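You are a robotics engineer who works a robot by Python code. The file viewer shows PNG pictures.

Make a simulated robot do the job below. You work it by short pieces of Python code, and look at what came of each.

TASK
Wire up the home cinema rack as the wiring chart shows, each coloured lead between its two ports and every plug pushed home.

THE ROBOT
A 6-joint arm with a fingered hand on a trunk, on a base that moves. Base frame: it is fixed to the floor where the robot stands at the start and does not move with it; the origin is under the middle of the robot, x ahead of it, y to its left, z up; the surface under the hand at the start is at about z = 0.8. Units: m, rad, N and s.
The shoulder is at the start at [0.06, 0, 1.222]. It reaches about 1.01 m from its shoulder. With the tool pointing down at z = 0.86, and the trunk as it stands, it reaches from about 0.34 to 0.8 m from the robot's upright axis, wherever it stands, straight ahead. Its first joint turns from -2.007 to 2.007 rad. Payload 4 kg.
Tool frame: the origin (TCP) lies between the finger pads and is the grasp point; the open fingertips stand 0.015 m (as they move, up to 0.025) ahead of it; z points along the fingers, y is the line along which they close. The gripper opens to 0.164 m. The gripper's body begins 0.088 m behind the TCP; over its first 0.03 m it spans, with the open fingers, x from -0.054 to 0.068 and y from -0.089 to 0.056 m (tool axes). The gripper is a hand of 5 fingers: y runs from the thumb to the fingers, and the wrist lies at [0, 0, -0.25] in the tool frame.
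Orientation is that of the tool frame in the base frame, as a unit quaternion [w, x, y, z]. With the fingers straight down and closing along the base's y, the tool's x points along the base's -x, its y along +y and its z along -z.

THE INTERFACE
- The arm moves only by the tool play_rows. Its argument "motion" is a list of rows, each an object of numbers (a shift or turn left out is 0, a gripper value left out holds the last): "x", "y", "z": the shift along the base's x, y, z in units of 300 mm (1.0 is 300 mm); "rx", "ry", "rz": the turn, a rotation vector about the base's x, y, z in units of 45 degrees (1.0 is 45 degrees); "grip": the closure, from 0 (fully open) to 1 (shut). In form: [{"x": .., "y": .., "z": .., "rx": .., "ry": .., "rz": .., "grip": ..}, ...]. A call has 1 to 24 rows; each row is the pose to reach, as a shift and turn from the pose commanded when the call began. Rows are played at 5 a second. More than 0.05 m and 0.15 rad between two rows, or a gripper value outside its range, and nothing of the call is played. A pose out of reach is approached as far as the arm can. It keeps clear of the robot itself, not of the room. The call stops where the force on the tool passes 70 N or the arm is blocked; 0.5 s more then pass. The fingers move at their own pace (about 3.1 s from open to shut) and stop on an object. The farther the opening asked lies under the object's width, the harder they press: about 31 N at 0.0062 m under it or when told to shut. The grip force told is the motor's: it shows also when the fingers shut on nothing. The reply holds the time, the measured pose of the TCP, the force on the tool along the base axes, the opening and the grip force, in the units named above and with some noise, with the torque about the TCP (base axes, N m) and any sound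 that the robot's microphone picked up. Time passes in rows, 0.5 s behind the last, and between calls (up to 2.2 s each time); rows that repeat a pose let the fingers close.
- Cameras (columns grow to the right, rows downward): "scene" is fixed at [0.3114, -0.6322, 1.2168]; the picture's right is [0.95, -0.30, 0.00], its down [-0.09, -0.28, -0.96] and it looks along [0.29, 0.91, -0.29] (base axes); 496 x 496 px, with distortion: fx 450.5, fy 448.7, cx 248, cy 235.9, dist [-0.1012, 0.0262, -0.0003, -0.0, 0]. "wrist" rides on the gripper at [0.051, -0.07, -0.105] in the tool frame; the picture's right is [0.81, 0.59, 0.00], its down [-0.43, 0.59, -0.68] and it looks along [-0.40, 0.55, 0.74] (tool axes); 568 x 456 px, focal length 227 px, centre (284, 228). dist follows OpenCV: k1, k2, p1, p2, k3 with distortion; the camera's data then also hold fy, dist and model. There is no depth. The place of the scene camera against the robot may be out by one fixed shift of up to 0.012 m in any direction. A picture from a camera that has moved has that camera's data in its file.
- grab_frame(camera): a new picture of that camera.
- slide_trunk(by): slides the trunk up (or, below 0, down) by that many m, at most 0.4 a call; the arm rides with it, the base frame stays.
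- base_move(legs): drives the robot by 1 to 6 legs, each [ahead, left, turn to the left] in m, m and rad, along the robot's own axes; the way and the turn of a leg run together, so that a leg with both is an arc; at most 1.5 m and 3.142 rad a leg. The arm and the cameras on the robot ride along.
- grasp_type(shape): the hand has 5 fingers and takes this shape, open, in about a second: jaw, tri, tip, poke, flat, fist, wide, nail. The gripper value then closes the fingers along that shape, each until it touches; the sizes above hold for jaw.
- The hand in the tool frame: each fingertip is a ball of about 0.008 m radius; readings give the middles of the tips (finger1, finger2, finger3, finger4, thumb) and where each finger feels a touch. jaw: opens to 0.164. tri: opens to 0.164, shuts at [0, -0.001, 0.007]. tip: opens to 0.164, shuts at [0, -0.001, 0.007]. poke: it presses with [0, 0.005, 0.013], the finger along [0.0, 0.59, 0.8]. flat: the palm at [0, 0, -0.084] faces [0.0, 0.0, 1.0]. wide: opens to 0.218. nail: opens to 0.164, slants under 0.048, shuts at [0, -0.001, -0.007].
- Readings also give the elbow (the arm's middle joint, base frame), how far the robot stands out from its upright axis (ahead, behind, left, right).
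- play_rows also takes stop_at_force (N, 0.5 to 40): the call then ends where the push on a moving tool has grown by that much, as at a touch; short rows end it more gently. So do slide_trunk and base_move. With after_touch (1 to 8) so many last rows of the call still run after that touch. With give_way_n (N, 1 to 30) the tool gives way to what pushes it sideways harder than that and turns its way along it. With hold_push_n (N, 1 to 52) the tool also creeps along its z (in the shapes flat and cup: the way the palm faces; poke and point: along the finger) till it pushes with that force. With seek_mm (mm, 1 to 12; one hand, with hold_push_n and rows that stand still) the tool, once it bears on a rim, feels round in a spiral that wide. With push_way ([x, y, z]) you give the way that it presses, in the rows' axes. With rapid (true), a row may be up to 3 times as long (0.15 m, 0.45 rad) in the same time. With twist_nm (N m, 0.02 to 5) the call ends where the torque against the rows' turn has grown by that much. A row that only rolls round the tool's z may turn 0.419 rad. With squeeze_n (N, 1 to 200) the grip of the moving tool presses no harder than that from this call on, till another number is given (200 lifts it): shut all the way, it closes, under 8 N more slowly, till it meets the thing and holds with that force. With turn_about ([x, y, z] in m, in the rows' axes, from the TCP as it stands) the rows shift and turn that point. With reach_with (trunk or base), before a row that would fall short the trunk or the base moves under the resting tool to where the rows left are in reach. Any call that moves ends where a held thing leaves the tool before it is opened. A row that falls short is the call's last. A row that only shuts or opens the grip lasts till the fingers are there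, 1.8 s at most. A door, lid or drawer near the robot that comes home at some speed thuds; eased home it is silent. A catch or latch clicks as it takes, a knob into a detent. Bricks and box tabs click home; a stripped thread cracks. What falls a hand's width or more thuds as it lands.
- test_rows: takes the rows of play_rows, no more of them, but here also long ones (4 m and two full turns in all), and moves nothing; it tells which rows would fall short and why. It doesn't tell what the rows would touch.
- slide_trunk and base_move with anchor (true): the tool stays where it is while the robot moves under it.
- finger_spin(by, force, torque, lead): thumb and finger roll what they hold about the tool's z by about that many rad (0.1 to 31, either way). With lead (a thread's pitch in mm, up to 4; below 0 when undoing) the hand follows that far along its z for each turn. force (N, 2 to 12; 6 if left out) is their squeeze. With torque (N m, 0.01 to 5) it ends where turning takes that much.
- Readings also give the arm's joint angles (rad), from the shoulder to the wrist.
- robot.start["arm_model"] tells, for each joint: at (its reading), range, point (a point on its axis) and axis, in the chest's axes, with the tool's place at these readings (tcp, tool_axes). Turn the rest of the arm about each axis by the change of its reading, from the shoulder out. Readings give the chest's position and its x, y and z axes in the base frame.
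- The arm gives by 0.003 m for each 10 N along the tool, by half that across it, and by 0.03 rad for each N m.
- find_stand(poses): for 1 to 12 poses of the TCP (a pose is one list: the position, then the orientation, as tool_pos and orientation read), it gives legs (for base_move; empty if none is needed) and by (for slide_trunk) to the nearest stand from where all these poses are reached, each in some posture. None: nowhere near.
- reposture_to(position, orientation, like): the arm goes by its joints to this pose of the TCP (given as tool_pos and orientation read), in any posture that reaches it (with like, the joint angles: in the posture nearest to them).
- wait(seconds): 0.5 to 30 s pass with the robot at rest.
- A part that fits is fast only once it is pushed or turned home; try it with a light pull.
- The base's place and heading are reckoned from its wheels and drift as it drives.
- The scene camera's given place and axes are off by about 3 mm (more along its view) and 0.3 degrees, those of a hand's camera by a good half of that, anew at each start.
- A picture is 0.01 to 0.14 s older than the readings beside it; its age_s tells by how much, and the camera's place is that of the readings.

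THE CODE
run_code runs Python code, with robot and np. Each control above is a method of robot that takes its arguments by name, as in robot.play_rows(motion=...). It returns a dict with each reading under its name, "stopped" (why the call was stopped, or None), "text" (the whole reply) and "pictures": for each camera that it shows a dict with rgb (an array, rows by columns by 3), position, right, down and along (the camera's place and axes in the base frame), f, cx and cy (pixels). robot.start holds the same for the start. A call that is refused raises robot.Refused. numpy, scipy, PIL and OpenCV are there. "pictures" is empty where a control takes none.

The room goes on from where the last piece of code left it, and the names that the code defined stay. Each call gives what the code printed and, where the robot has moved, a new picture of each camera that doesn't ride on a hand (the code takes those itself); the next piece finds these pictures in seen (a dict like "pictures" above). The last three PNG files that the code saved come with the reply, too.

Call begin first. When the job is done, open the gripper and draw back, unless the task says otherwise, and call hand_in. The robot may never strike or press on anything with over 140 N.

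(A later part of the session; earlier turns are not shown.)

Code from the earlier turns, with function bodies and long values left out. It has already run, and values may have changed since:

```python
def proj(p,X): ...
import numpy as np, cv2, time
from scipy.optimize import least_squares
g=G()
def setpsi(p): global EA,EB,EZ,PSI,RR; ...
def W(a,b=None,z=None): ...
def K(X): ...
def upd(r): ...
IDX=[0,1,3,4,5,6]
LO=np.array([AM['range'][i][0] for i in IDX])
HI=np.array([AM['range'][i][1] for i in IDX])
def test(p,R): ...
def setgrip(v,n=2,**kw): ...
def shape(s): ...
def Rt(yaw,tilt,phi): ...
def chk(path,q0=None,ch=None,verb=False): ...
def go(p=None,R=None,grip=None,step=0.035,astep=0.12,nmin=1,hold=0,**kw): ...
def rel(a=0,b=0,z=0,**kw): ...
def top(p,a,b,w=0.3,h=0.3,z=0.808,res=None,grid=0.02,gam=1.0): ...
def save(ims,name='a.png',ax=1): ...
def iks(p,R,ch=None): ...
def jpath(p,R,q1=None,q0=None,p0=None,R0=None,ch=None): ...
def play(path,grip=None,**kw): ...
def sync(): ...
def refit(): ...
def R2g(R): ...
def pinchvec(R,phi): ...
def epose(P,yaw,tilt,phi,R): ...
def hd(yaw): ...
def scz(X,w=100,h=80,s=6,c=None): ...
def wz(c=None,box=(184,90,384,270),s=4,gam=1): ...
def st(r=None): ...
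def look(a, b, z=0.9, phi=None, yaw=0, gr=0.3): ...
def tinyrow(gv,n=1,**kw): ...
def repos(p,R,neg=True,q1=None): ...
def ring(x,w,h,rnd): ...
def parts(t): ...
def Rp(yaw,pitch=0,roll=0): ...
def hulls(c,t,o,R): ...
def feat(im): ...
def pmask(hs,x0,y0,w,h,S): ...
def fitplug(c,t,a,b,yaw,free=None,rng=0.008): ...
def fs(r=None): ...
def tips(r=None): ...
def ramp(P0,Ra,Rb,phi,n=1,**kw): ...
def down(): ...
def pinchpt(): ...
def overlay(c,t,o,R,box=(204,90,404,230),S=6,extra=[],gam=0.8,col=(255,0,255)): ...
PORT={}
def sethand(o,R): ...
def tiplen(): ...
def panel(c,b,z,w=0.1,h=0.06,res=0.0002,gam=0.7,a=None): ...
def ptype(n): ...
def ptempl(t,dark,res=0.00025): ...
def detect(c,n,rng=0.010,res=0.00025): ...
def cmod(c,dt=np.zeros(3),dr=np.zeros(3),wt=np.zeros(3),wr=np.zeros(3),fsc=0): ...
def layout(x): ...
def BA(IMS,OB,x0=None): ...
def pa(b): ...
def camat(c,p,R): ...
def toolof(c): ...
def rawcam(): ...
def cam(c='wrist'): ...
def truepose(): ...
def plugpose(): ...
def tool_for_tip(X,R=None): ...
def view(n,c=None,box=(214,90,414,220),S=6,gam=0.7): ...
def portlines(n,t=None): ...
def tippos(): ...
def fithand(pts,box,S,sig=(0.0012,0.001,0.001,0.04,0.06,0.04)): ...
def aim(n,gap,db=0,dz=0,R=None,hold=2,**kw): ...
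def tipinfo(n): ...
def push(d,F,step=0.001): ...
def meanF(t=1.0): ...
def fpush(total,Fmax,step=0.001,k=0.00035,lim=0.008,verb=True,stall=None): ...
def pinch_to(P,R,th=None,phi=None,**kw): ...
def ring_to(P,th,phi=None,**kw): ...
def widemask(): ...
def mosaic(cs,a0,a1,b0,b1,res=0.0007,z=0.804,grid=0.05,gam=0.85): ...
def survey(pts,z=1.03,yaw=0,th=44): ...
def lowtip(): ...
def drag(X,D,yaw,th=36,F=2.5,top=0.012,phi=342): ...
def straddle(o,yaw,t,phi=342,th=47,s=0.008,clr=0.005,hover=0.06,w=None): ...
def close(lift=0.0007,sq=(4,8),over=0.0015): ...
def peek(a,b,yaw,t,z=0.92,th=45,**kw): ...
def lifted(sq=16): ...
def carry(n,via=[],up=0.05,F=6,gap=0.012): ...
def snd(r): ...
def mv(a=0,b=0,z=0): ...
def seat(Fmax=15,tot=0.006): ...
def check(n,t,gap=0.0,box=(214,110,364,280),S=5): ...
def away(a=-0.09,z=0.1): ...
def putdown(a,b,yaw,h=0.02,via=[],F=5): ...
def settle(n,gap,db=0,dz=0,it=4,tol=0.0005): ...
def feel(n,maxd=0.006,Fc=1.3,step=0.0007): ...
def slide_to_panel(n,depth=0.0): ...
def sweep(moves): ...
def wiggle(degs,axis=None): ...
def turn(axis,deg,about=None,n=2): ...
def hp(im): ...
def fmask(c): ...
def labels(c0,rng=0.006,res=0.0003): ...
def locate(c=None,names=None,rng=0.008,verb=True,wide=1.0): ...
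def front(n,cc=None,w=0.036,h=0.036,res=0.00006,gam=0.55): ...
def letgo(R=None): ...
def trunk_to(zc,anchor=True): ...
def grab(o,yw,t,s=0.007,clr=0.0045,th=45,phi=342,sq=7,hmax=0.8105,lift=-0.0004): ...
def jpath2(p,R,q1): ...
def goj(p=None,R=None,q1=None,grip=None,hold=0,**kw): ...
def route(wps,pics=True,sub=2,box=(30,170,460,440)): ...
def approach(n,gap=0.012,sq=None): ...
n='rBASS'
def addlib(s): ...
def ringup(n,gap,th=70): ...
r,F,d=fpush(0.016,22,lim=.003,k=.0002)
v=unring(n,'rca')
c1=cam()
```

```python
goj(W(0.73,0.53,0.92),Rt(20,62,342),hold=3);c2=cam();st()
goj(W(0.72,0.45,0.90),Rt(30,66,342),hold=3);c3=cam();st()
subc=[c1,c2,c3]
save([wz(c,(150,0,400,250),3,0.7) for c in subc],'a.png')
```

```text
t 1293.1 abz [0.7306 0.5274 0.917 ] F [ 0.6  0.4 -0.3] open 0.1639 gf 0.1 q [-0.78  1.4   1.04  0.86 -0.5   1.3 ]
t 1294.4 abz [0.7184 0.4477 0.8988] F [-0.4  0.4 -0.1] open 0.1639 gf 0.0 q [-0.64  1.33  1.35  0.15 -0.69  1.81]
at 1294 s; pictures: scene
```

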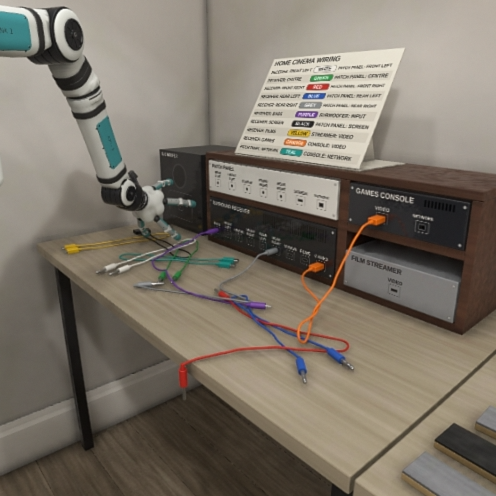

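```python
save([wz(c,(150,0,400,250),2.5,0.7) for c in subc],'b.png')
import os;print(os.getcwd(),os.path.getsize('a.png'),os.path.getsize('b.png'))
```

```text
/workdir/runs/start0 1306065 1006381
at 1294 s; pictures: b.png
```

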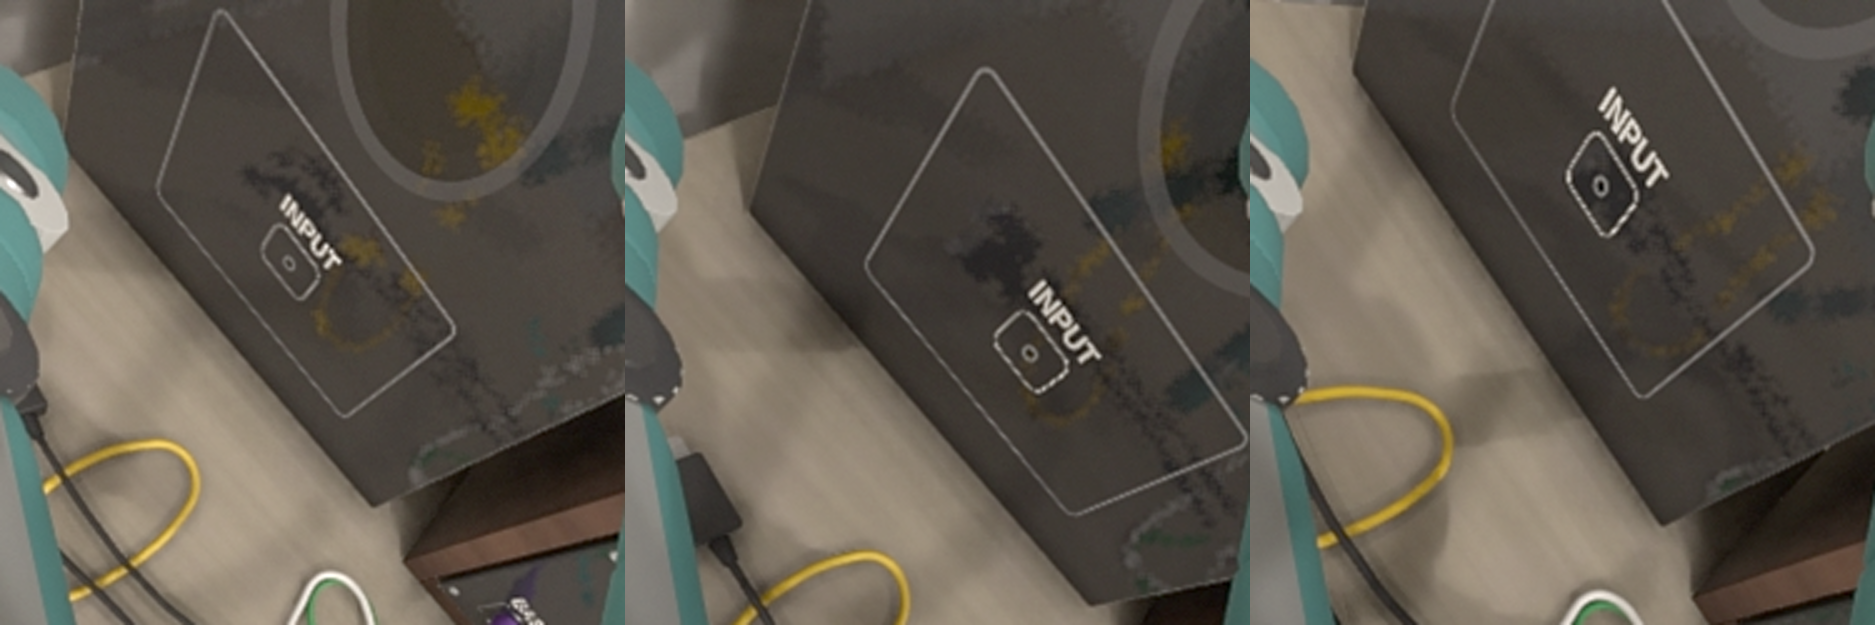

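```python
def tri(obs):
    s=least_squares(lambda X:np.concatenate([proj(c,X)-uv for c,uv in obs]),W(0.85,0.5,0.87));return K(s.x),np.abs(s.fun).max()
def px(i,x,y): return (subc[i],np.array([(x-625*i+.5)/2.5+150,(y+.5)/2.5]))
D={'port':[(0,289,263),(1,1030,353),(2,1601,186)],'BL':[(1,750,209),(2,1354,73)],'BR':[(0,374,507),(1,1091,606),(2,1662,526)],
'fTL':[(0,220,10),(1,985,66)],'fBL':[(0,156,191),(1,864,265),(2,1450,110)],'fBR':[(0,345,418),(1,1073,516),(2,1642,400)],'fTR':[(0,457,331),(1,1247,441),(2,1816,259)]}
for k,v in D.items(): print(k,*tri([px(*x) for x in v]))
cs=survey([(0.60,0.42),(0.60,0.18),(0.58,-0.05),(0.50,-0.25)],z=1.03)
save(mosaic(cs,0.33,0.85,-0.5,0.72,res=0.00065),'a.png');st()
```

```text
port [0.8315 0.5434 0.8793] 0.9797938469189376
BL [0.8368 0.6673 0.8046] 0.3808557924657521
BR [0.8341 0.4201 0.8052] 0.5461582589562681
fTL [0.83   0.6108 0.9283] 0.37821975124301144
fBL [0.8316 0.612  0.8416] 0.7259972819859115
fBR [0.832  0.4741 0.8404] 0.46191824198189124
fTR [0.8333 0.4745 0.9266] 1.5220935924121477
t 1305.0 abz [ 0.5024 -0.2496  1.0287] F [-0.3 -0.2 -0.1] open 0.217 gf 0.0 q [ 0.74  0.53  2.32 -1.02 -0.59  2.23]
at 1305 s; pictures: scene, a.png
```

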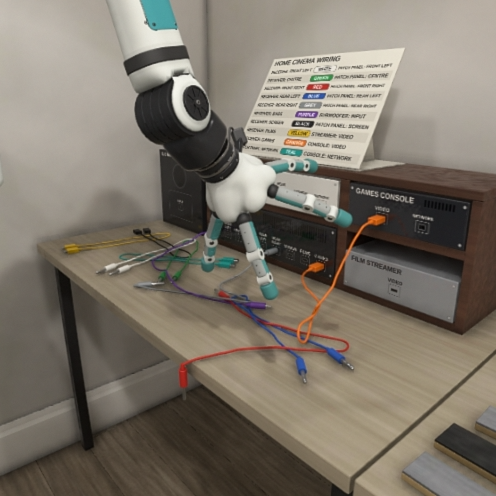

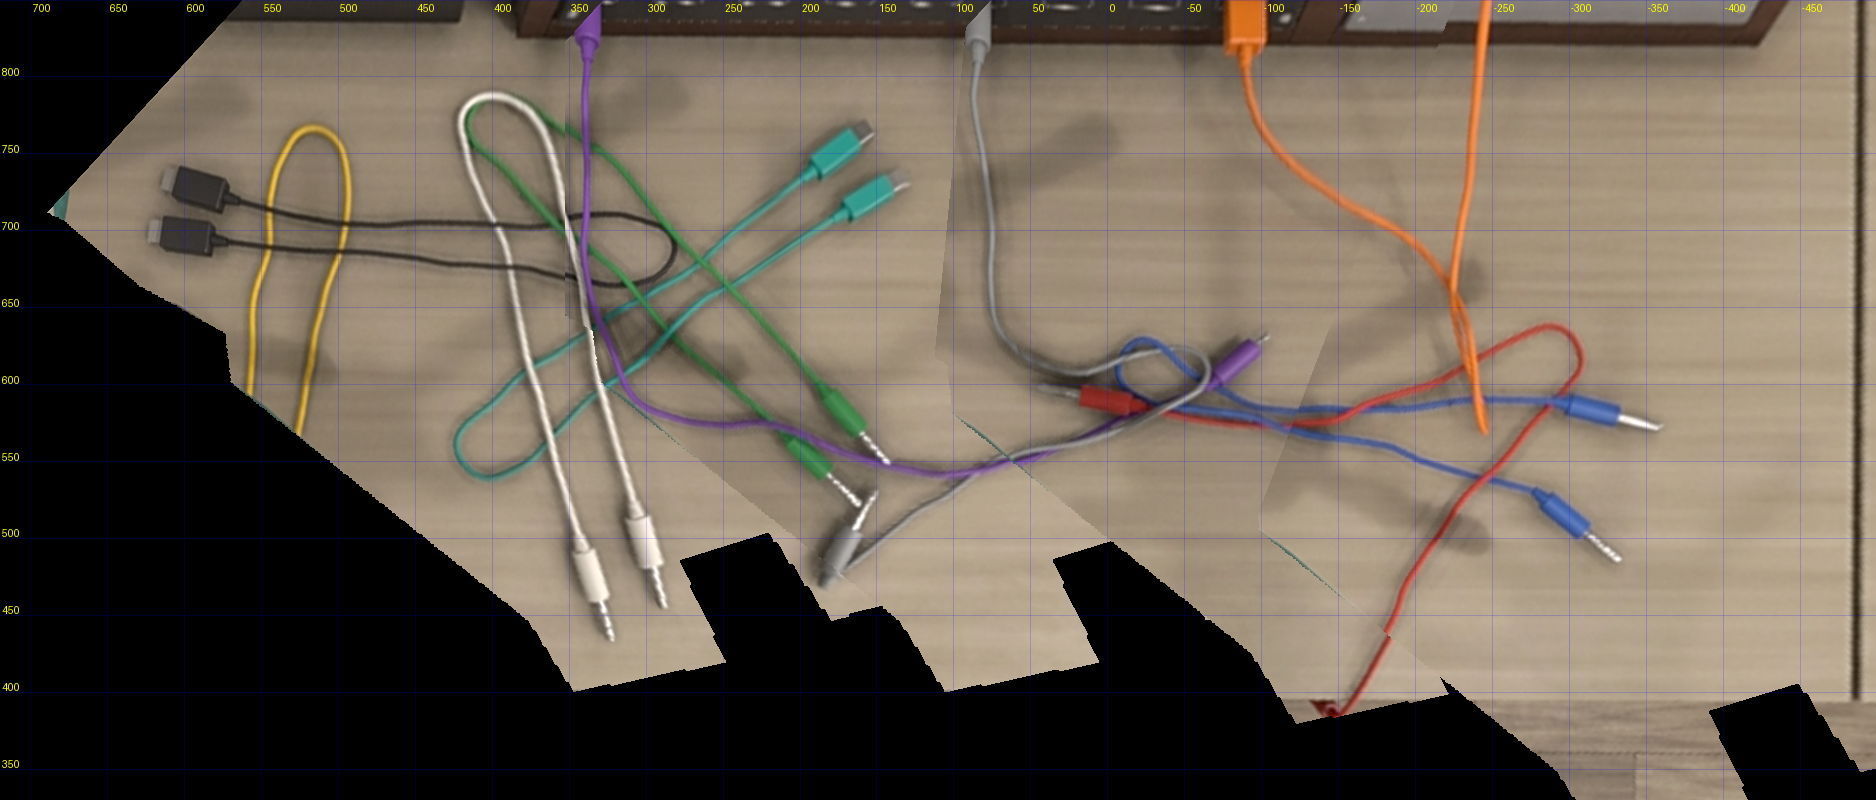

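```python
PORT['sub']=np.array([0.8315,0.5434,0.8793])
goj(W(0.60,-0.03,0.90),Rt(0,30,342),hold=3);ca=cam();st()
save([top(ca,0.595,-0.03,w=0.26,h=0.14,z=0.805,res=0.00016)],'a.png')
goj(W(0.56,-0.15,0.93),Rt(-10,30,342),hold=2);cb=cam()
goj(W(0.45,-0.14,0.93),Rt(-10,10,342),hold=3);cc_=cam();st()
save([wz(cc_,(134,100,434,400),3),scz(W(0.385,-0.14,0.78),80,90,10)],'b.png')
```

```text
t 1307.3 abz [ 0.5992 -0.0296  0.9006] F [ 0.2  0.2 -0.5] open 0.217 gf 0.1 q [ 0.06  0.85  2.08 -0.12 -0.32  1.93]
t 1310.6 abz [ 0.448  -0.1392  0.9303] F [-0.1 -0.  -0.2] open 0.217 gf 0.1 q [0.36 0.64 2.28 0.53 0.06 1.16]
at 1311 s; pictures: scene, a.png, b.png
```

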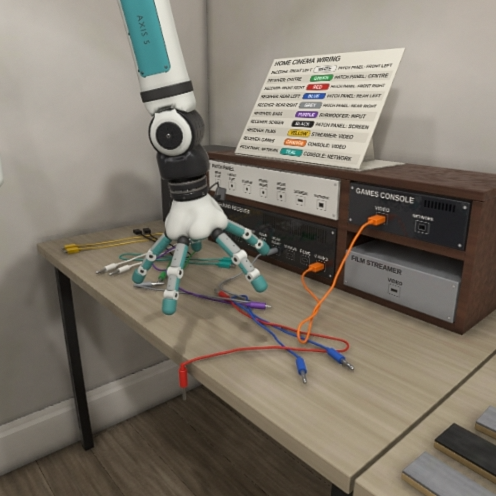

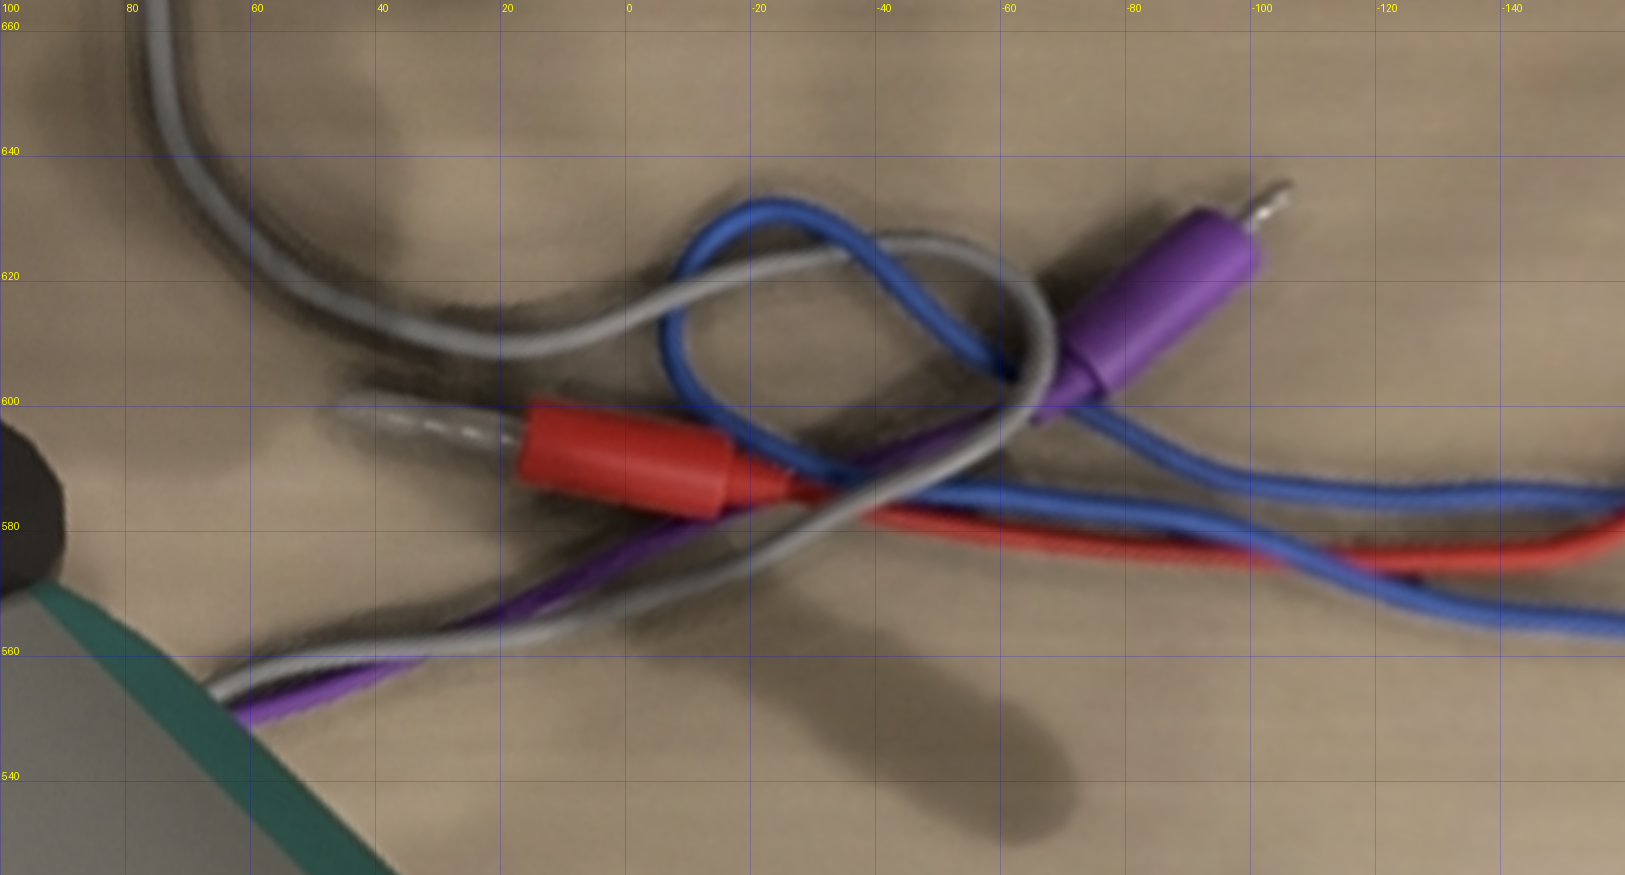

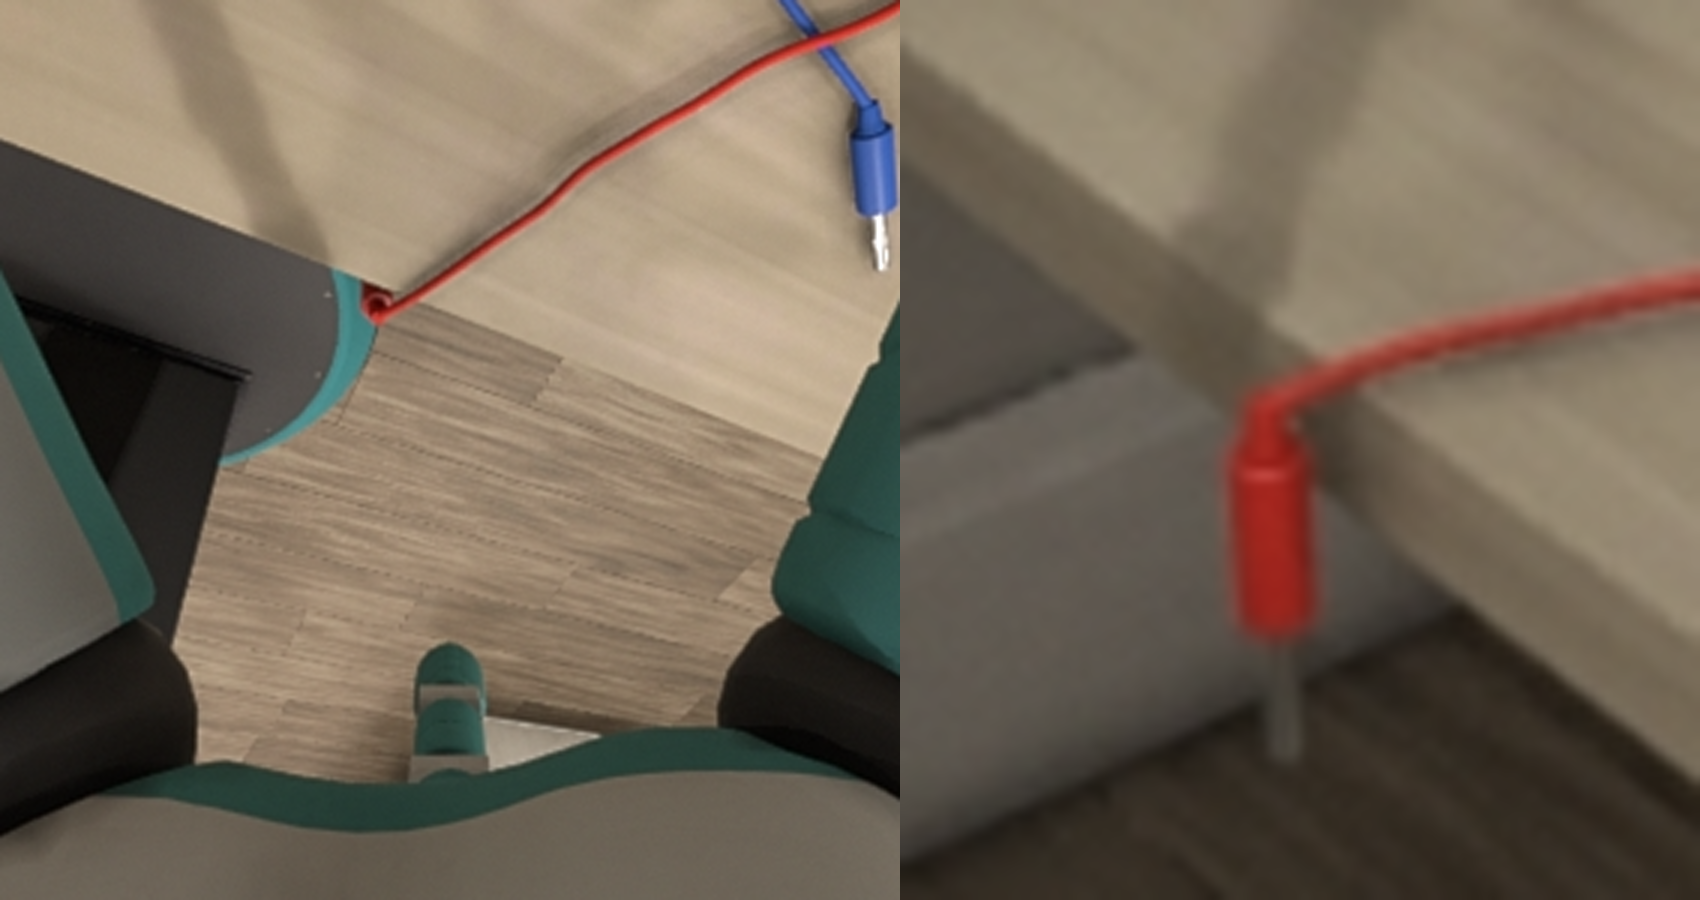

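```python
cs_=cam('scene');u,v=proj(cs_,W(0.385,-0.14,0.78)).astype(int)
def sp(x,y): return (cs_,np.array([u-40+(x+.5)/10,v-45+(y+.5)/10]))
def wp(x,y): return (cc_,np.array([134+(x+.5)/3,100+(y+.5)/3]))
for nm,a,b in [('relief',(367,400),(378,316)),('rear',(368,458),(376,303)),('tip',(385,760),(364,286))]: print(nm,*tri([sp(*a),wp(*b)]))
print(LO,HI,g.last['trunk travel left (down, up)'],g.last['chest position'])
P=W(0.385,-0.145,0.78)
for yaw,th in [(0,45),(0,35),(-20,45),(20,45),(0,55)]:
    p1,R1=epose(P,yaw,th,162,0.034);print(yaw,th,[q[IDX].round(2).tolist() for q in iks(p1,R1)])
for yaw in (60,85,100,120):
    p1,R1=epose(W(0.48,-0.10,0.81),yaw,45,342,0.034);print(yaw,[q[IDX].round(2).tolist() for q in iks(p1,R1)])
```

```text
relief [ 0.3781 -0.1517  0.7986] 3.914154426076891
rear [ 0.3778 -0.1511  0.7873] 3.7675191174291456
tip [ 0.365  -0.1559  0.7377] 1.2666291501092246
[-1.9548 -0.3142  0.0349 -2.8623 -1.4137 -3.002 ] [1.9548 2.7053 2.5656 2.8623 1.4137 3.002 ] [-0.83, 0.16] [0.0015, 0.0006, 1.3012]
0 45 [[0.71, 1.28, 2.29, -0.54, -1.14, -1.57], [0.71, 1.28, 2.29, 2.6, 1.14, 1.57]]
0 35 [[0.61, 1.18, 2.3, -0.44, -0.9, -1.5], [0.61, 1.18, 2.3, 2.7, 0.9, 1.64]]
-20 45 [[0.46, 1.31, 2.33, -0.09, -1.28, -1.32]]
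20 45 [[0.85, 1.24, 2.21, -0.97, -0.93, -1.62], [0.85, 1.24, 2.21, 2.17, 0.93, 1.53]]
0 55 [[0.83, 1.4, 2.25, -0.68, -1.33, -1.64], [0.83, 1.4, 2.25, 2.47, 1.33, 1.51]]
60 [[0.6, 1.15, 1.9, 1.39, 0.8, -1.13], [0.6, 1.15, 1.9, -1.75, -0.8, 2.01]]
85 [[0.56, 1.2, 1.69, 0.9, 0.92, -0.98], [0.56, 1.2, 1.69, -2.24, -0.92, 2.16]]
100 [[0.51, 1.24, 1.57, 0.69, 1.03, -0.96], [0.51, 1.24, 1.57, -2.46, -1.03, 2.18]]
120 [[0.44, 1.29, 1.42, 0.45, 1.16, -1.0], [0.44, 1.29, 1.42, -2.69, -1.16, 2.15]]
at 1311 s; pictures: none, as the robot has not moved
```

```python
rel(z=0.04);shape('jaw');g.t='jack';g.phi=342;g.th=45;g.s=0.007;g.w=0.014;g.Ro=(0.007+0.008+0.005)/0.588
setgrip(R2g(g.Ro+0.002),2,squeeze_n=200)
Rg=Rt(0,45,162);pv=pinchvec(g.Ro,342);P=W(0.385,-0.15,0.781)
print('pinch vec in rack',K(Rg@pv).round(3))
pa_=P-Rg@pv+W(-0.03,0,0.10)
q1=[q for q in iks(pa_,Rg) if q[5]<0][0];print(q1[IDX].round(2),test(pa_,Rg)[:300])
repos(pa_,Rg,q1=q1);play([(g.p,g.R)]*2);cA=cam();st()
go(P-Rg@pv+W(-0.04,0,0.02),hold=3,stop_at_force=4);cB=cam();st()
save([wz(cA,(134,100,434,400),3),wz(cB,(134,100,434,400),3)],'a.png')
```

```text
pinch vec in rack [0.024 0.    0.015]
[ 1.    1.13  2.51 -0.73 -1.12 -1.73] every row is in reach
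fingertips at the last pose, as now bent (base frame): [[0.344, -0.012, 0.837], [0.345, 0.026, 0.853], [0.377, 0.025, 0.882], [0.393, -0.013, 0.881], [0.373, -0.037, 0.854]]
t 1321.2 abz [ 0.3299 -0.1494  0.8669] F [-0.2  0.  -0.2] open 0.0571 gf 0.0 q [ 1.    1.13  2.51 -0.73 -1.12 -1.73]
t 1325.2 abz [ 0.3211 -0.1487  0.7861] F [ 0.4 -0.   0. ] open 0.0571 gf 0.0 q [ 1.04  1.4   2.31 -0.74 -1.15 -1.79]
at 1325 s; pictures: scene, a.png
```

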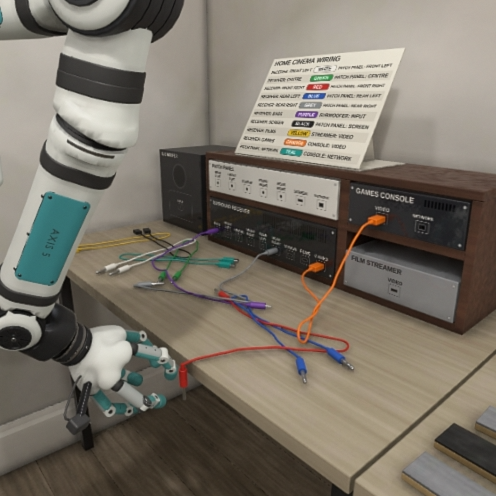

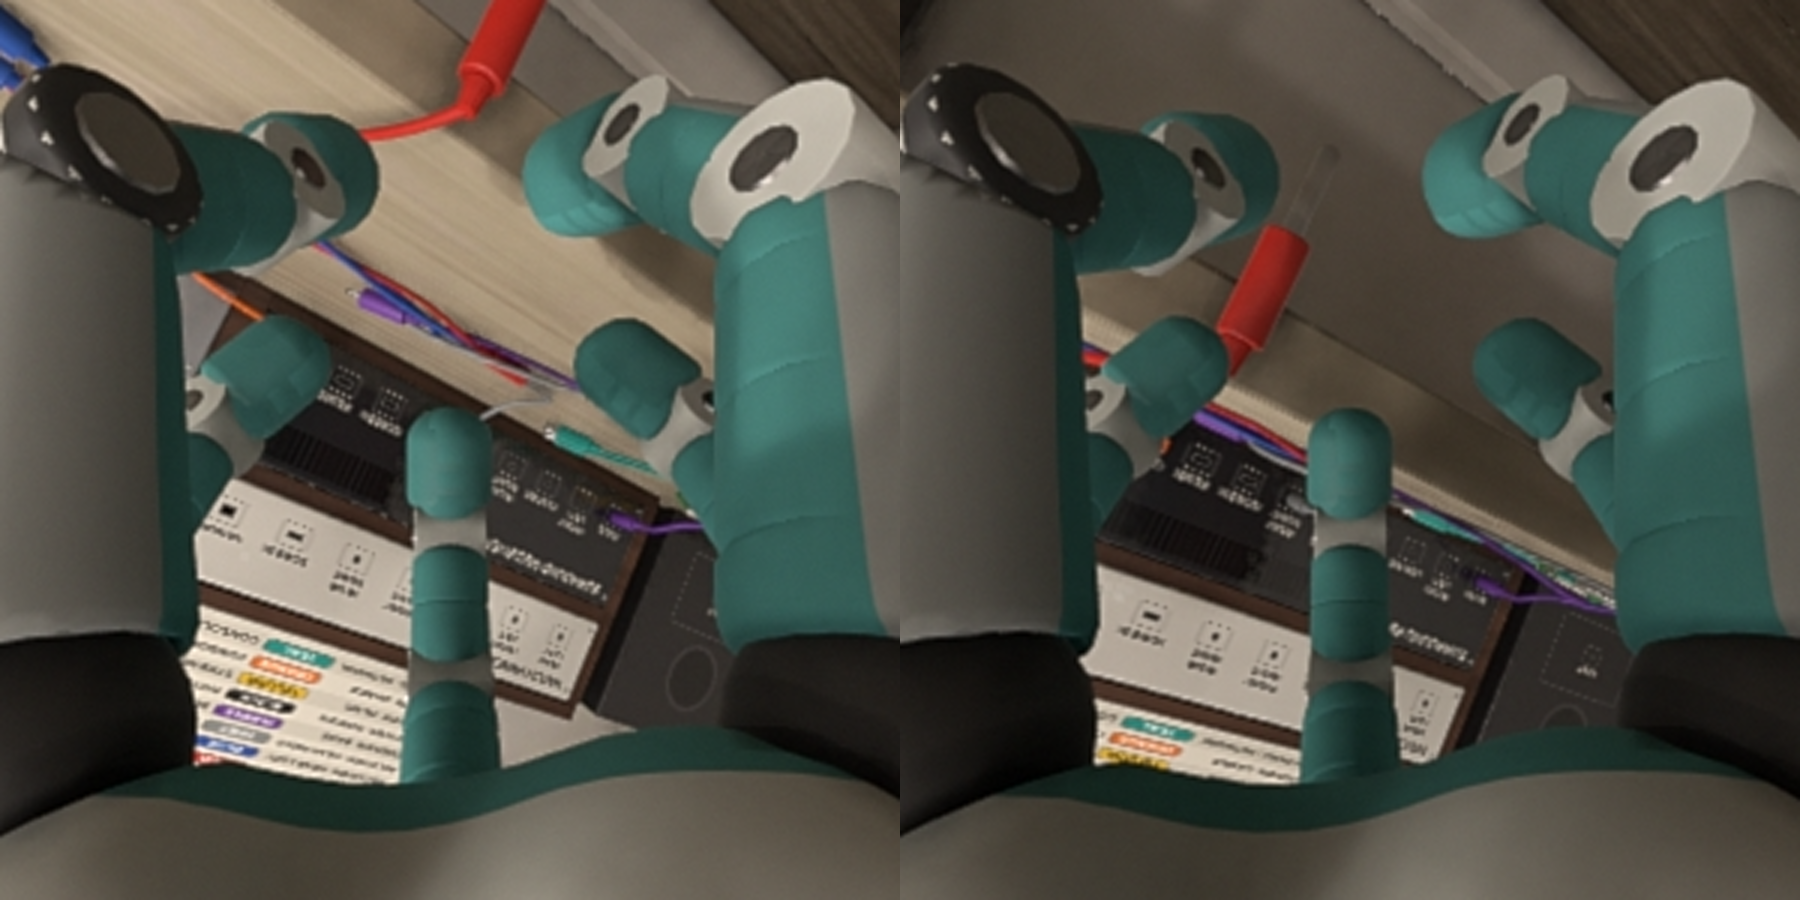

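```python
def wp2(c,x,y): return (c,np.array([134+(x+.5)/3,100+(y+.5)/3]))
rear,e=tri([wp2(cA,480,81),wp2(cB,340,338),wp2(cc_,376,303)]);print(rear,e)
def f(v):
    d=W(v[0],v[1],-1);d/=np.linalg.norm(d);o=W(rear)
    return np.r_[proj(cB,o+0.061*d)-wp2(cB,429,150)[1],proj(cB,o+0.032*d)-wp2(cB,388,240)[1],0.3*(proj(cc_,o+0.061*d)-wp2(cc_,364,286)[1])]
s=least_squares(f,[0,0]);print(s.x,s.fun.round(1))
d=W(s.x[0],s.x[1],-1);d/=np.linalg.norm(d)
zz=-EA-(-EA@d)*d;zz/=np.linalg.norm(zz);Rpl=np.stack([d,np.cross(zz,d),zz],1)
Rg=Rpl@Rp(0).T@Rt(0,45,342);o_=W(rear);P=o_+0.007*d+0.0015*zz
refit();p1=P-Rg@pv
go(p1+0.018*zz,Rg,grip=R2g(g.Ro),hold=3,squeeze_n=2,stop_at_force=3);c=cam();st()
save([overlay(c,'jack',o_,Rpl,(194,130,374,310),4),scz(W(rear),100,90,8)],'a.png')
```

```text
[785752.5421 289854.5247 247420.3246] 214.1114510708128
[0.25   0.0046] [-49.5 165.4 -35.9 135.4  -2.5  65.9]

Python died in this piece (out of memory, or a crash in a library). The names are as they were before it; the robot is as its last call left it.
at 1325 s; pictures: none, as the robot has not moved
```

```python
addlib('''
def ray(c,uv):
    d=c['along']+c['right']*(uv[0]-c['cx'])/c['f']+c['down']*(uv[1]-c['cy'])/c['f'];return d/np.linalg.norm(d)
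def tri(obs):
    A=np.zeros((3,3));b=np.zeros(3)
    for c,uv in obs: d=ray(c,uv);M=np.eye(3)-np.outer(d,d);A+=M;b+=M@c['position']
    s=least_squares(lambda X:np.concatenate([proj(c,X)-uv for c,uv in obs]),np.linalg.solve(A,b));return K(s.x),np.abs(s.fun).max()
_rows_to0=rows_to
def rows_to(p0,R0,p1,R1,step=0.035,astep=0.12,nmin=1):
    assert np.linalg.norm(p1-p0)<1.5,'far'
    return _rows_to0(p0,R0,p1,R1,step,astep,nmin)
''')
def wp2(c,x,y): return (c,np.array([134+(x+.5)/3,100+(y+.5)/3]))
rear,e=tri([wp2(cA,480,81),wp2(cB,340,338),wp2(cc_,376,303)]);print(rear,e)
def f(v):
    d=W(v[0],v[1],-1);d/=np.linalg.norm(d);o=W(rear)
    return np.r_[proj(cB,o+0.061*d)-wp2(cB,429,150)[1],proj(cB,o+0.032*d)-wp2(cB,388,240)[1],0.3*(proj(cc_,o+0.061*d)-wp2(cc_,364,286)[1])]
s=least_squares(f,[0,0]);print(s.x,s.fun.round(1));st(upd(robot.wait(seconds=0.5)));print(K(g.p))
```

```text
[ 0.3813 -0.1532  0.7876] 0.5626440904411538
[-0.0253 -0.0078] [ 0.9 -0.9  0.1 -1.3  1.  -3.8]
t 1325.8 abz [ 0.3211 -0.1487  0.7861] F [-0.1  0.  -0.8] open 0.0571 gf 0.1 q [ 1.04  1.4   2.31 -0.74 -1.15 -1.79]
[ 0.3206 -0.15    0.7865]
at 1326 s; pictures: scene
```

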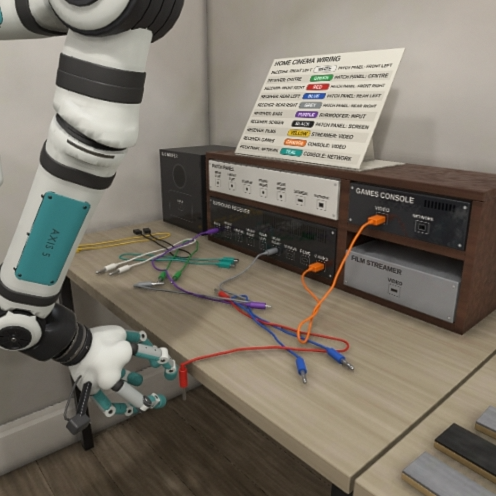

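```python
d=W(-0.02,-0.005,-1);d/=np.linalg.norm(d)
zz=-EA-(-EA@d)*d;zz/=np.linalg.norm(zz);Rpl=np.stack([d,np.cross(zz,d),zz],1)
Rg=Rpl@Rp(0).T@Rt(0,45,342);o_=W(rear);P=o_+0.008*d+0.0005*zz
refit();p1=P-Rg@pv
go(p1+0.018*zz,Rg,grip=R2g(g.Ro),hold=3,squeeze_n=2);c=cam();v0=overlay(c,'jack',o_,Rpl,(194,130,374,310),4)
go(p1,hold=3,step=0.004,stop_at_force=2.5);c=cam();st();fs()
save([v0,overlay(c,'jack',o_,Rpl,(194,130,374,310),4),scz(W(rear),60,90,8)],'a.png')
```

```text
t 1328.7 abz [ 0.3557 -0.1538  0.7657] F [-0.1  0.2  0. ] open 0.0511 gf 0.0 q [ 0.89  1.41  2.23 -0.64 -1.13 -1.69]
op 0.0511 gf 0.0 R [32. 34. 34. 34. 34.] z [7. 5. 7. 7. 7.] ang [ -18.   54.  125. -163.  -90.] F [-0.1  0.2  0. ] {}
at 1329 s; pictures: scene, a.png
```

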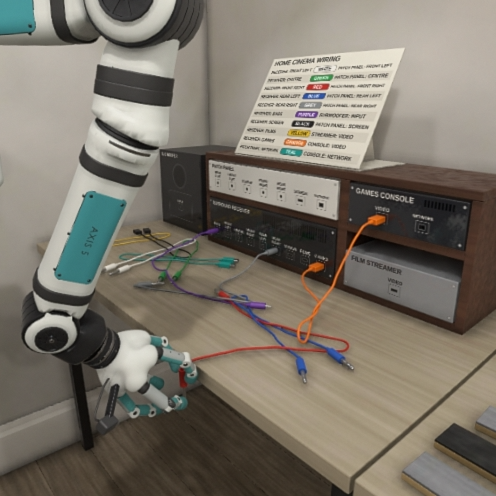

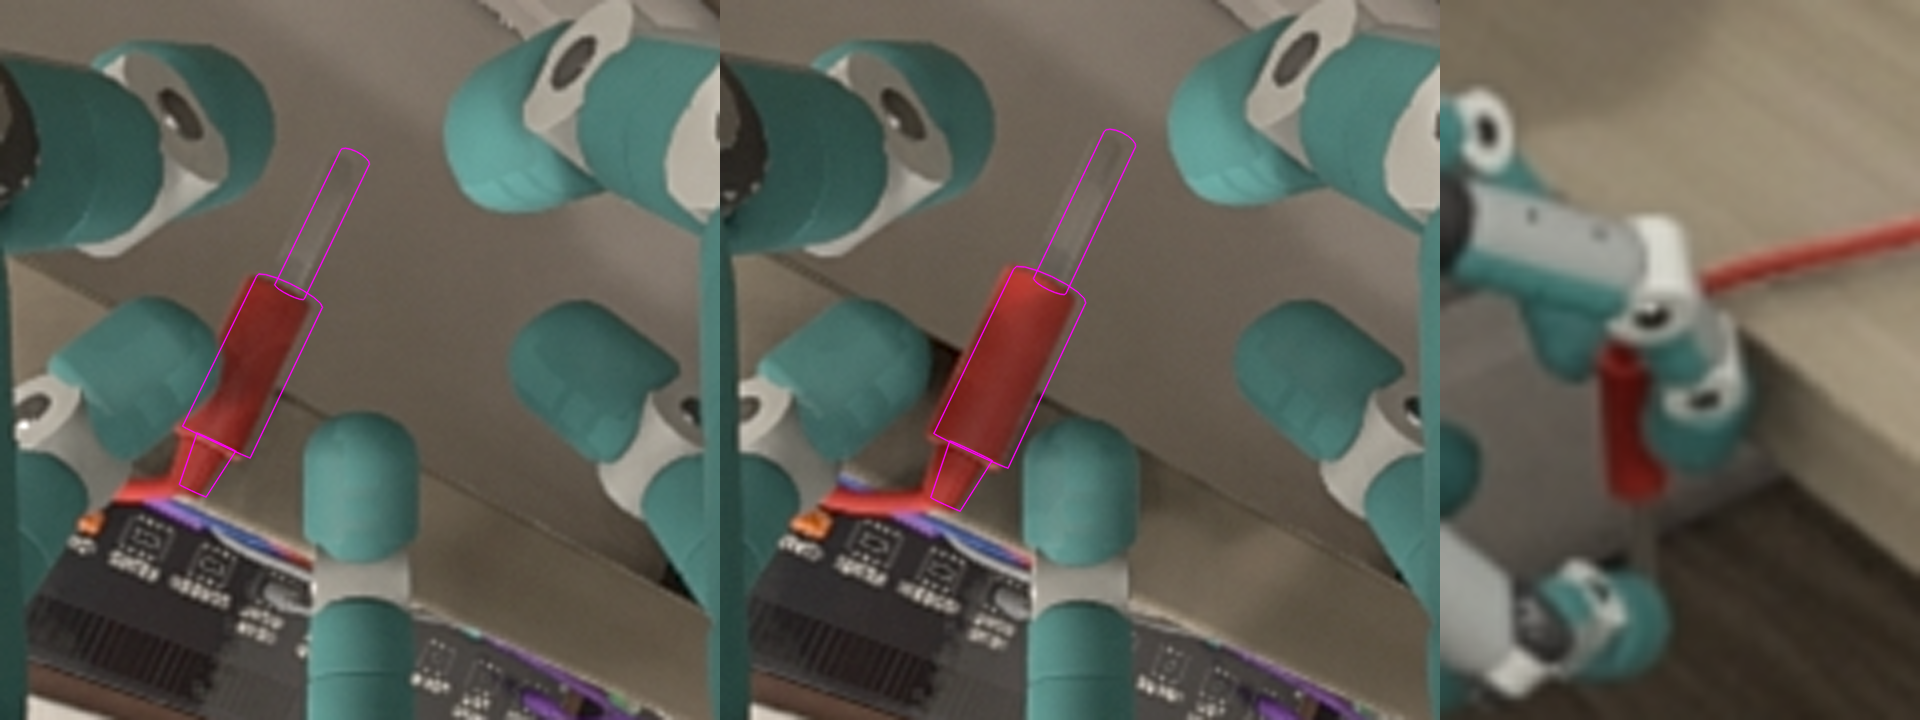

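```python
close(lift=0,sq=(4,7))
Pp=g.p+g.R@pinchpt();sethand(Pp-0.008*d,Rpl);g.off=np.zeros(3);g.offr=np.zeros(3)
rel(a=-0.008,z=0.01,step=0.005);rel(a=-0.004,z=0.075,step=0.02);rel(a=0.05,z=0.01,hold=1,step=0.02);fs()
save([view(None,None,(194,110,374,310),3),scz(g.p,140,120,5)],'a.png')
pe,Re=epose(W(0.48,-0.11,0.87),80,45,342,0.025)
for q in iks(pe,Re):
    path,q1=jpath(pe,Re,q);print(q[IDX].round(2),chk(path))
    print([(K(R@g.hR[:,0]).round(1).tolist()) for p,R in path[::4]])
```

```text
op 0.0305 gf 1.8 R [20. 21. 22. 23. 20.] z [5. 5. 6. 6. 6.] ang [ -16.   54.  123. -158.  -89.] F [ 0.  -0.4 -0.5] {2: [-14, 12, 6], 3: [-19, -1, 6]}
op 0.0303 gf 1.9 R [20. 20. 22. 23. 20.] z [5. 6. 6. 6. 6.] ang [ -16.   52.  123. -158.  -89.] F [ 0.  -0.   0.1] {2: [-15, 13, 6], 3: [-18, -1, 6]}
op 0.0282 gf 6.6 R [14. 13. 18. 18. 16.] z [2. 2. 4. 4. 3.] ang [ -18.   58.  115. -149.  -91.] F [ 0.3  0.  -0.3] {2: [-9, 10, 4], 3: [-14, -4, 4]}
op 0.027 gf 7.2 R [14. 13. 18. 18. 15.] z [2. 2. 4. 4. 3.] ang [ -18.   58.  115. -149.  -91.] F [-0.5  0.  -0.7] {2: [-8, 10, 4], 3: [-12, -3, 3]}
[ 0.6   1.05  1.8   0.93  0.93 -0.93] {'err': np.float64(0.139), 'jump': np.float64(2.09), 'marg': np.float64(0.0), 'sing': np.float64(0.05), 'q': array([ 0.6 ,  1.05,  0.  ,  1.8 ,  0.93,  0.93, -0.93])}
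[[-0.1, 0.0, -1.0], [-0.4, 0.2, -0.9], [-0.5, 0.4, -0.8], [-0.3, 0.8, -0.6], [-0.0, 1.0, -0.3]]
[ 0.6   1.05  1.8  -2.22 -0.93  2.21] {'err': np.float64(0.0), 'jump': np.float64(0.17), 'marg': np.float64(0.16), 'sing': np.float64(0.93), 'q': array([ 0.6 ,  1.05,  0.  ,  1.8 , -2.22, -0.93,  2.21])}
[[0.0, 0.1, -1.0], [0.1, 0.5, -0.8], [0.0, 0.8, -0.6], [-0.0, 1.0, -0.2], [-0.0, 1.0, -0.0], [0.1, 1.0, 0.0]]
at 1349 s; pictures: scene, a.png
```

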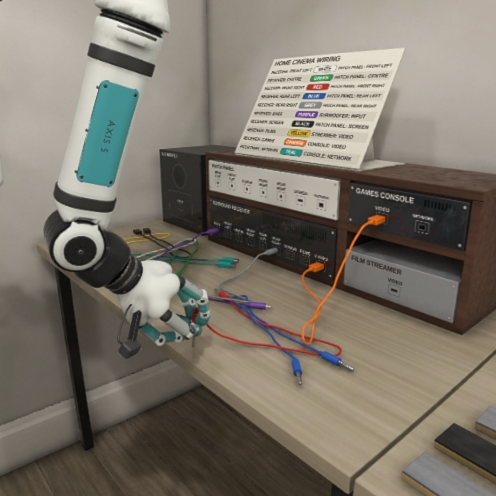

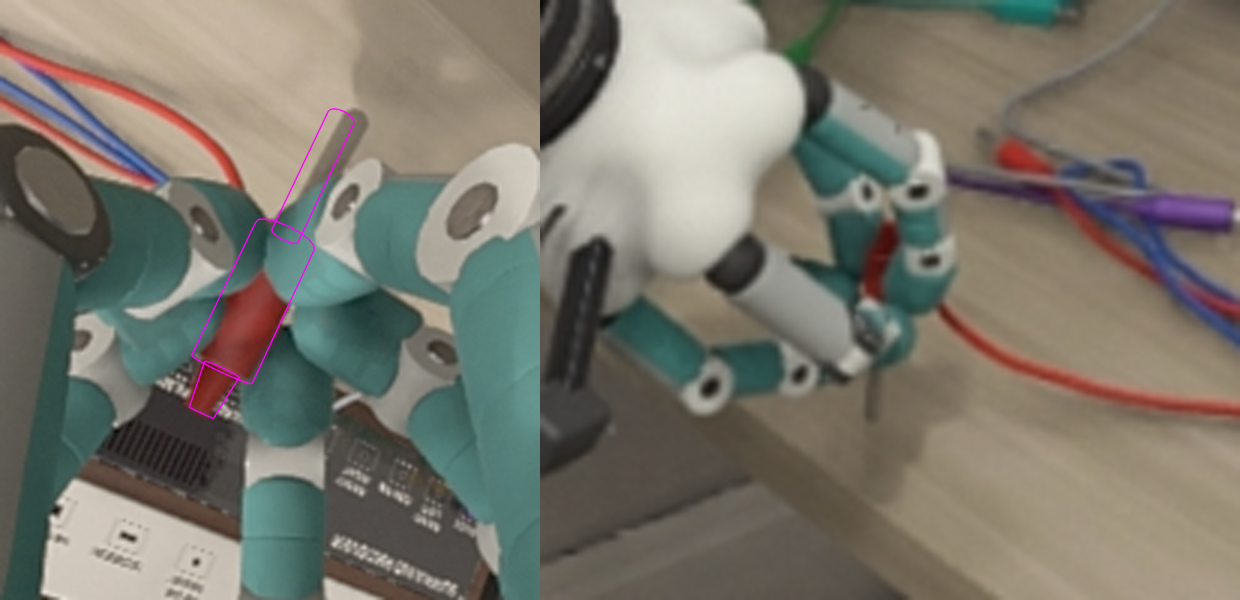

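```python
goj(pe,Re,q1=q);fs()
ok=putdown(0.485,-0.085,75,h=0.015);rel(z=0.05,hold=2);c=cam();st()
save([top(c,0.53,-0.12,w=0.4,h=0.3)],'a.png')
```

```text
op 0.027 gf 6.4 R [14. 13. 18. 18. 15.] z [2. 2. 4. 4. 3.] ang [ -18.   58.  115. -149.  -91.] F [-0.9 -0.4  0.5] {2: [-8, 10, 5], 3: [-13, -3, 4]}
op 0.0259 gf 6.9 R [12. 11. 17. 17. 15.] z [2. 2. 4. 4. 3.] ang [ -17.   55.  111. -147.  -91.] F [0.7 0.8 0. ] {2: [-7, 11, 4], 3: [-13, -3, 4]}
t 1367.9 abz [ 0.4906 -0.0684  0.9233] F [-0.4  0.1  0.6] open 0.0457 gf 0.1 q [ 0.55  0.93  1.94 -2.08 -0.89  2.21]
at 1368 s; pictures: scene, a.png
```

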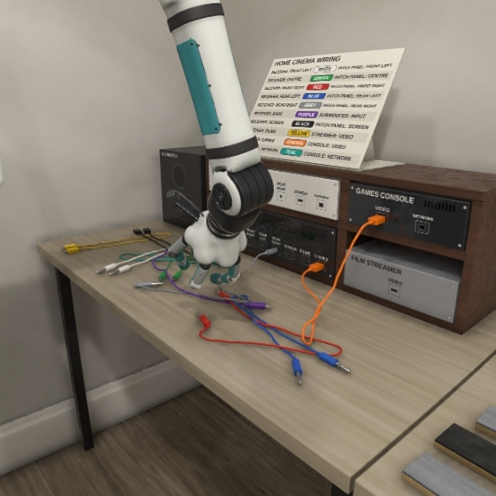

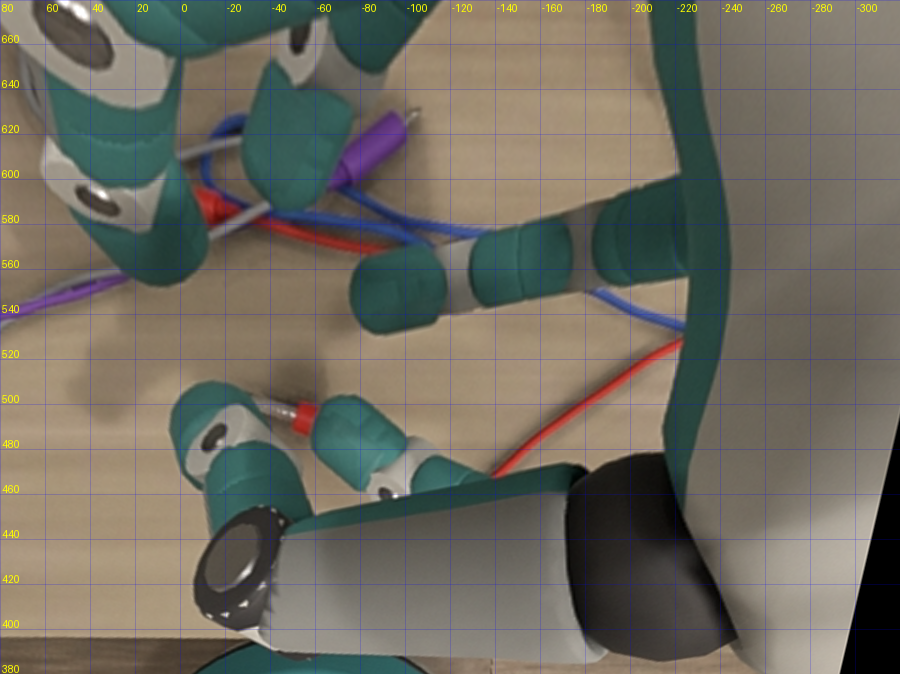

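```python
rel(z=0.09)
goj(W(0.50,0.25,1.02),Rt(60,35,342),grip=0.1,squeeze_n=200)
goj(W(0.45,0.52,0.94),Rt(70,30,342),hold=3);c=cam();st()
save([top(c,0.48,0.56,w=0.24,h=0.24,z=0.806)],'a.png')
for phi in (342,270):
  for yaw in (172,150,130):
    p1,R1=epose(W(0.46,0.55,0.81),yaw,45,phi,0.034);print(phi,yaw,[q[IDX].round(2).tolist() for q in iks(p1,R1)])
```

```text
t 1376.2 abz [0.4524 0.5187 0.9412] F [-0.   0.4 -0.1] open 0.1472 gf 0.0 q [-0.87  0.89  1.74  1.52  0.18  0.04]
342 172 []
342 150 []
342 130 [[-0.71, 1.52, 0.87, 0.97, 1.02, -0.34], [-0.71, 1.52, 0.87, -2.17, -1.03, 2.81]]
270 172 []
270 150 []
270 130 [[-0.71, 1.52, 0.87, 0.97, 1.03, 0.92], [-0.71, 1.52, 0.87, -2.17, -1.03, -2.22]]
at 1376 s; pictures: scene, a.png
```

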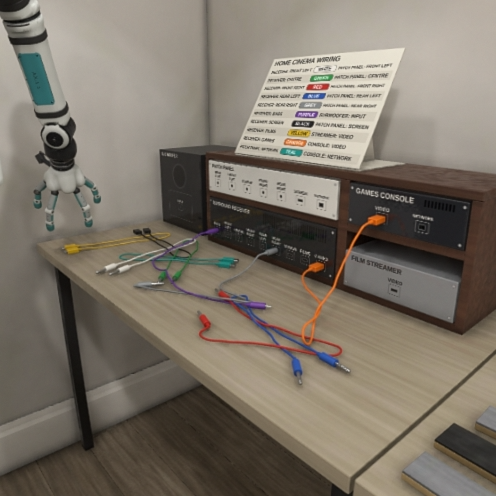

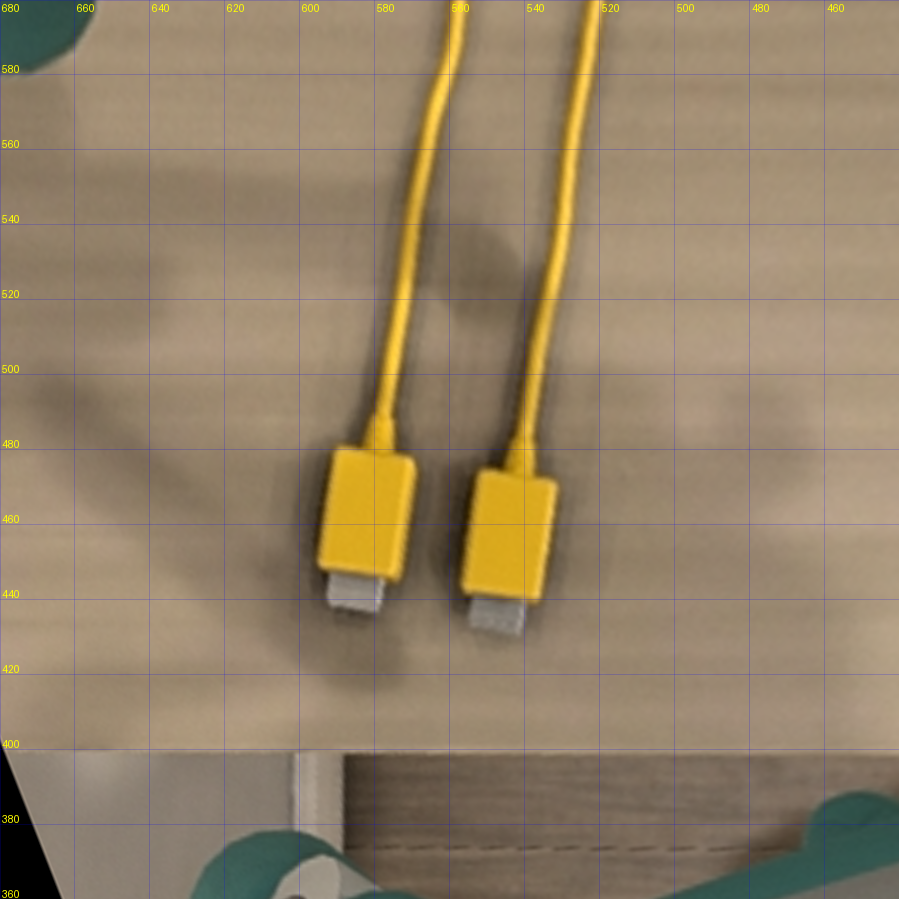

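```python
o1,y1=fitplug(c,'hdmi',0.457,0.545,172);o2,y2=fitplug(c,'hdmi',0.463,0.582,172)
for ph in (0,180):
    print(ph,[q[IDX].round(2).tolist() for q in iks(o1+[0,0,0.012],Rt(y1,0,ph))],[q[IDX].round(2).tolist() for q in iks(W(0.5,0.45,0.817),Rt(80,0,ph))])
shape('tip');setgrip(0.85,2,squeeze_n=200);setgrip(0.85,2);print(g.last['opening'],(tips()*1e3).round(0))
```

```text
fit hdmi rear [0.4737 0.5425 0.806 ] yaw 171.2 q 0.86 {}
fit hdmi rear [0.4795 0.5793 0.806 ] yaw 170.6 q 0.83 {}
0 [[-0.93, 1.43, 0.87, 0.0, 0.83, -0.5]] [[-0.81, 1.29, 1.2, 0.0, 0.66, 0.97]]
180 [[-0.93, 1.43, 0.87, 0.0, 0.83, 2.64]] [[-0.81, 1.29, 1.2, 0.0, 0.66, -2.17]]
0.0246 [[ 109.  -35.   -7.]
 [  12.   16.    7.]
 [ -12.   16.    7.]
 [-111.  -36.   -9.]
 [   0.  -21.    6.]]
at 1381 s; pictures: scene
```

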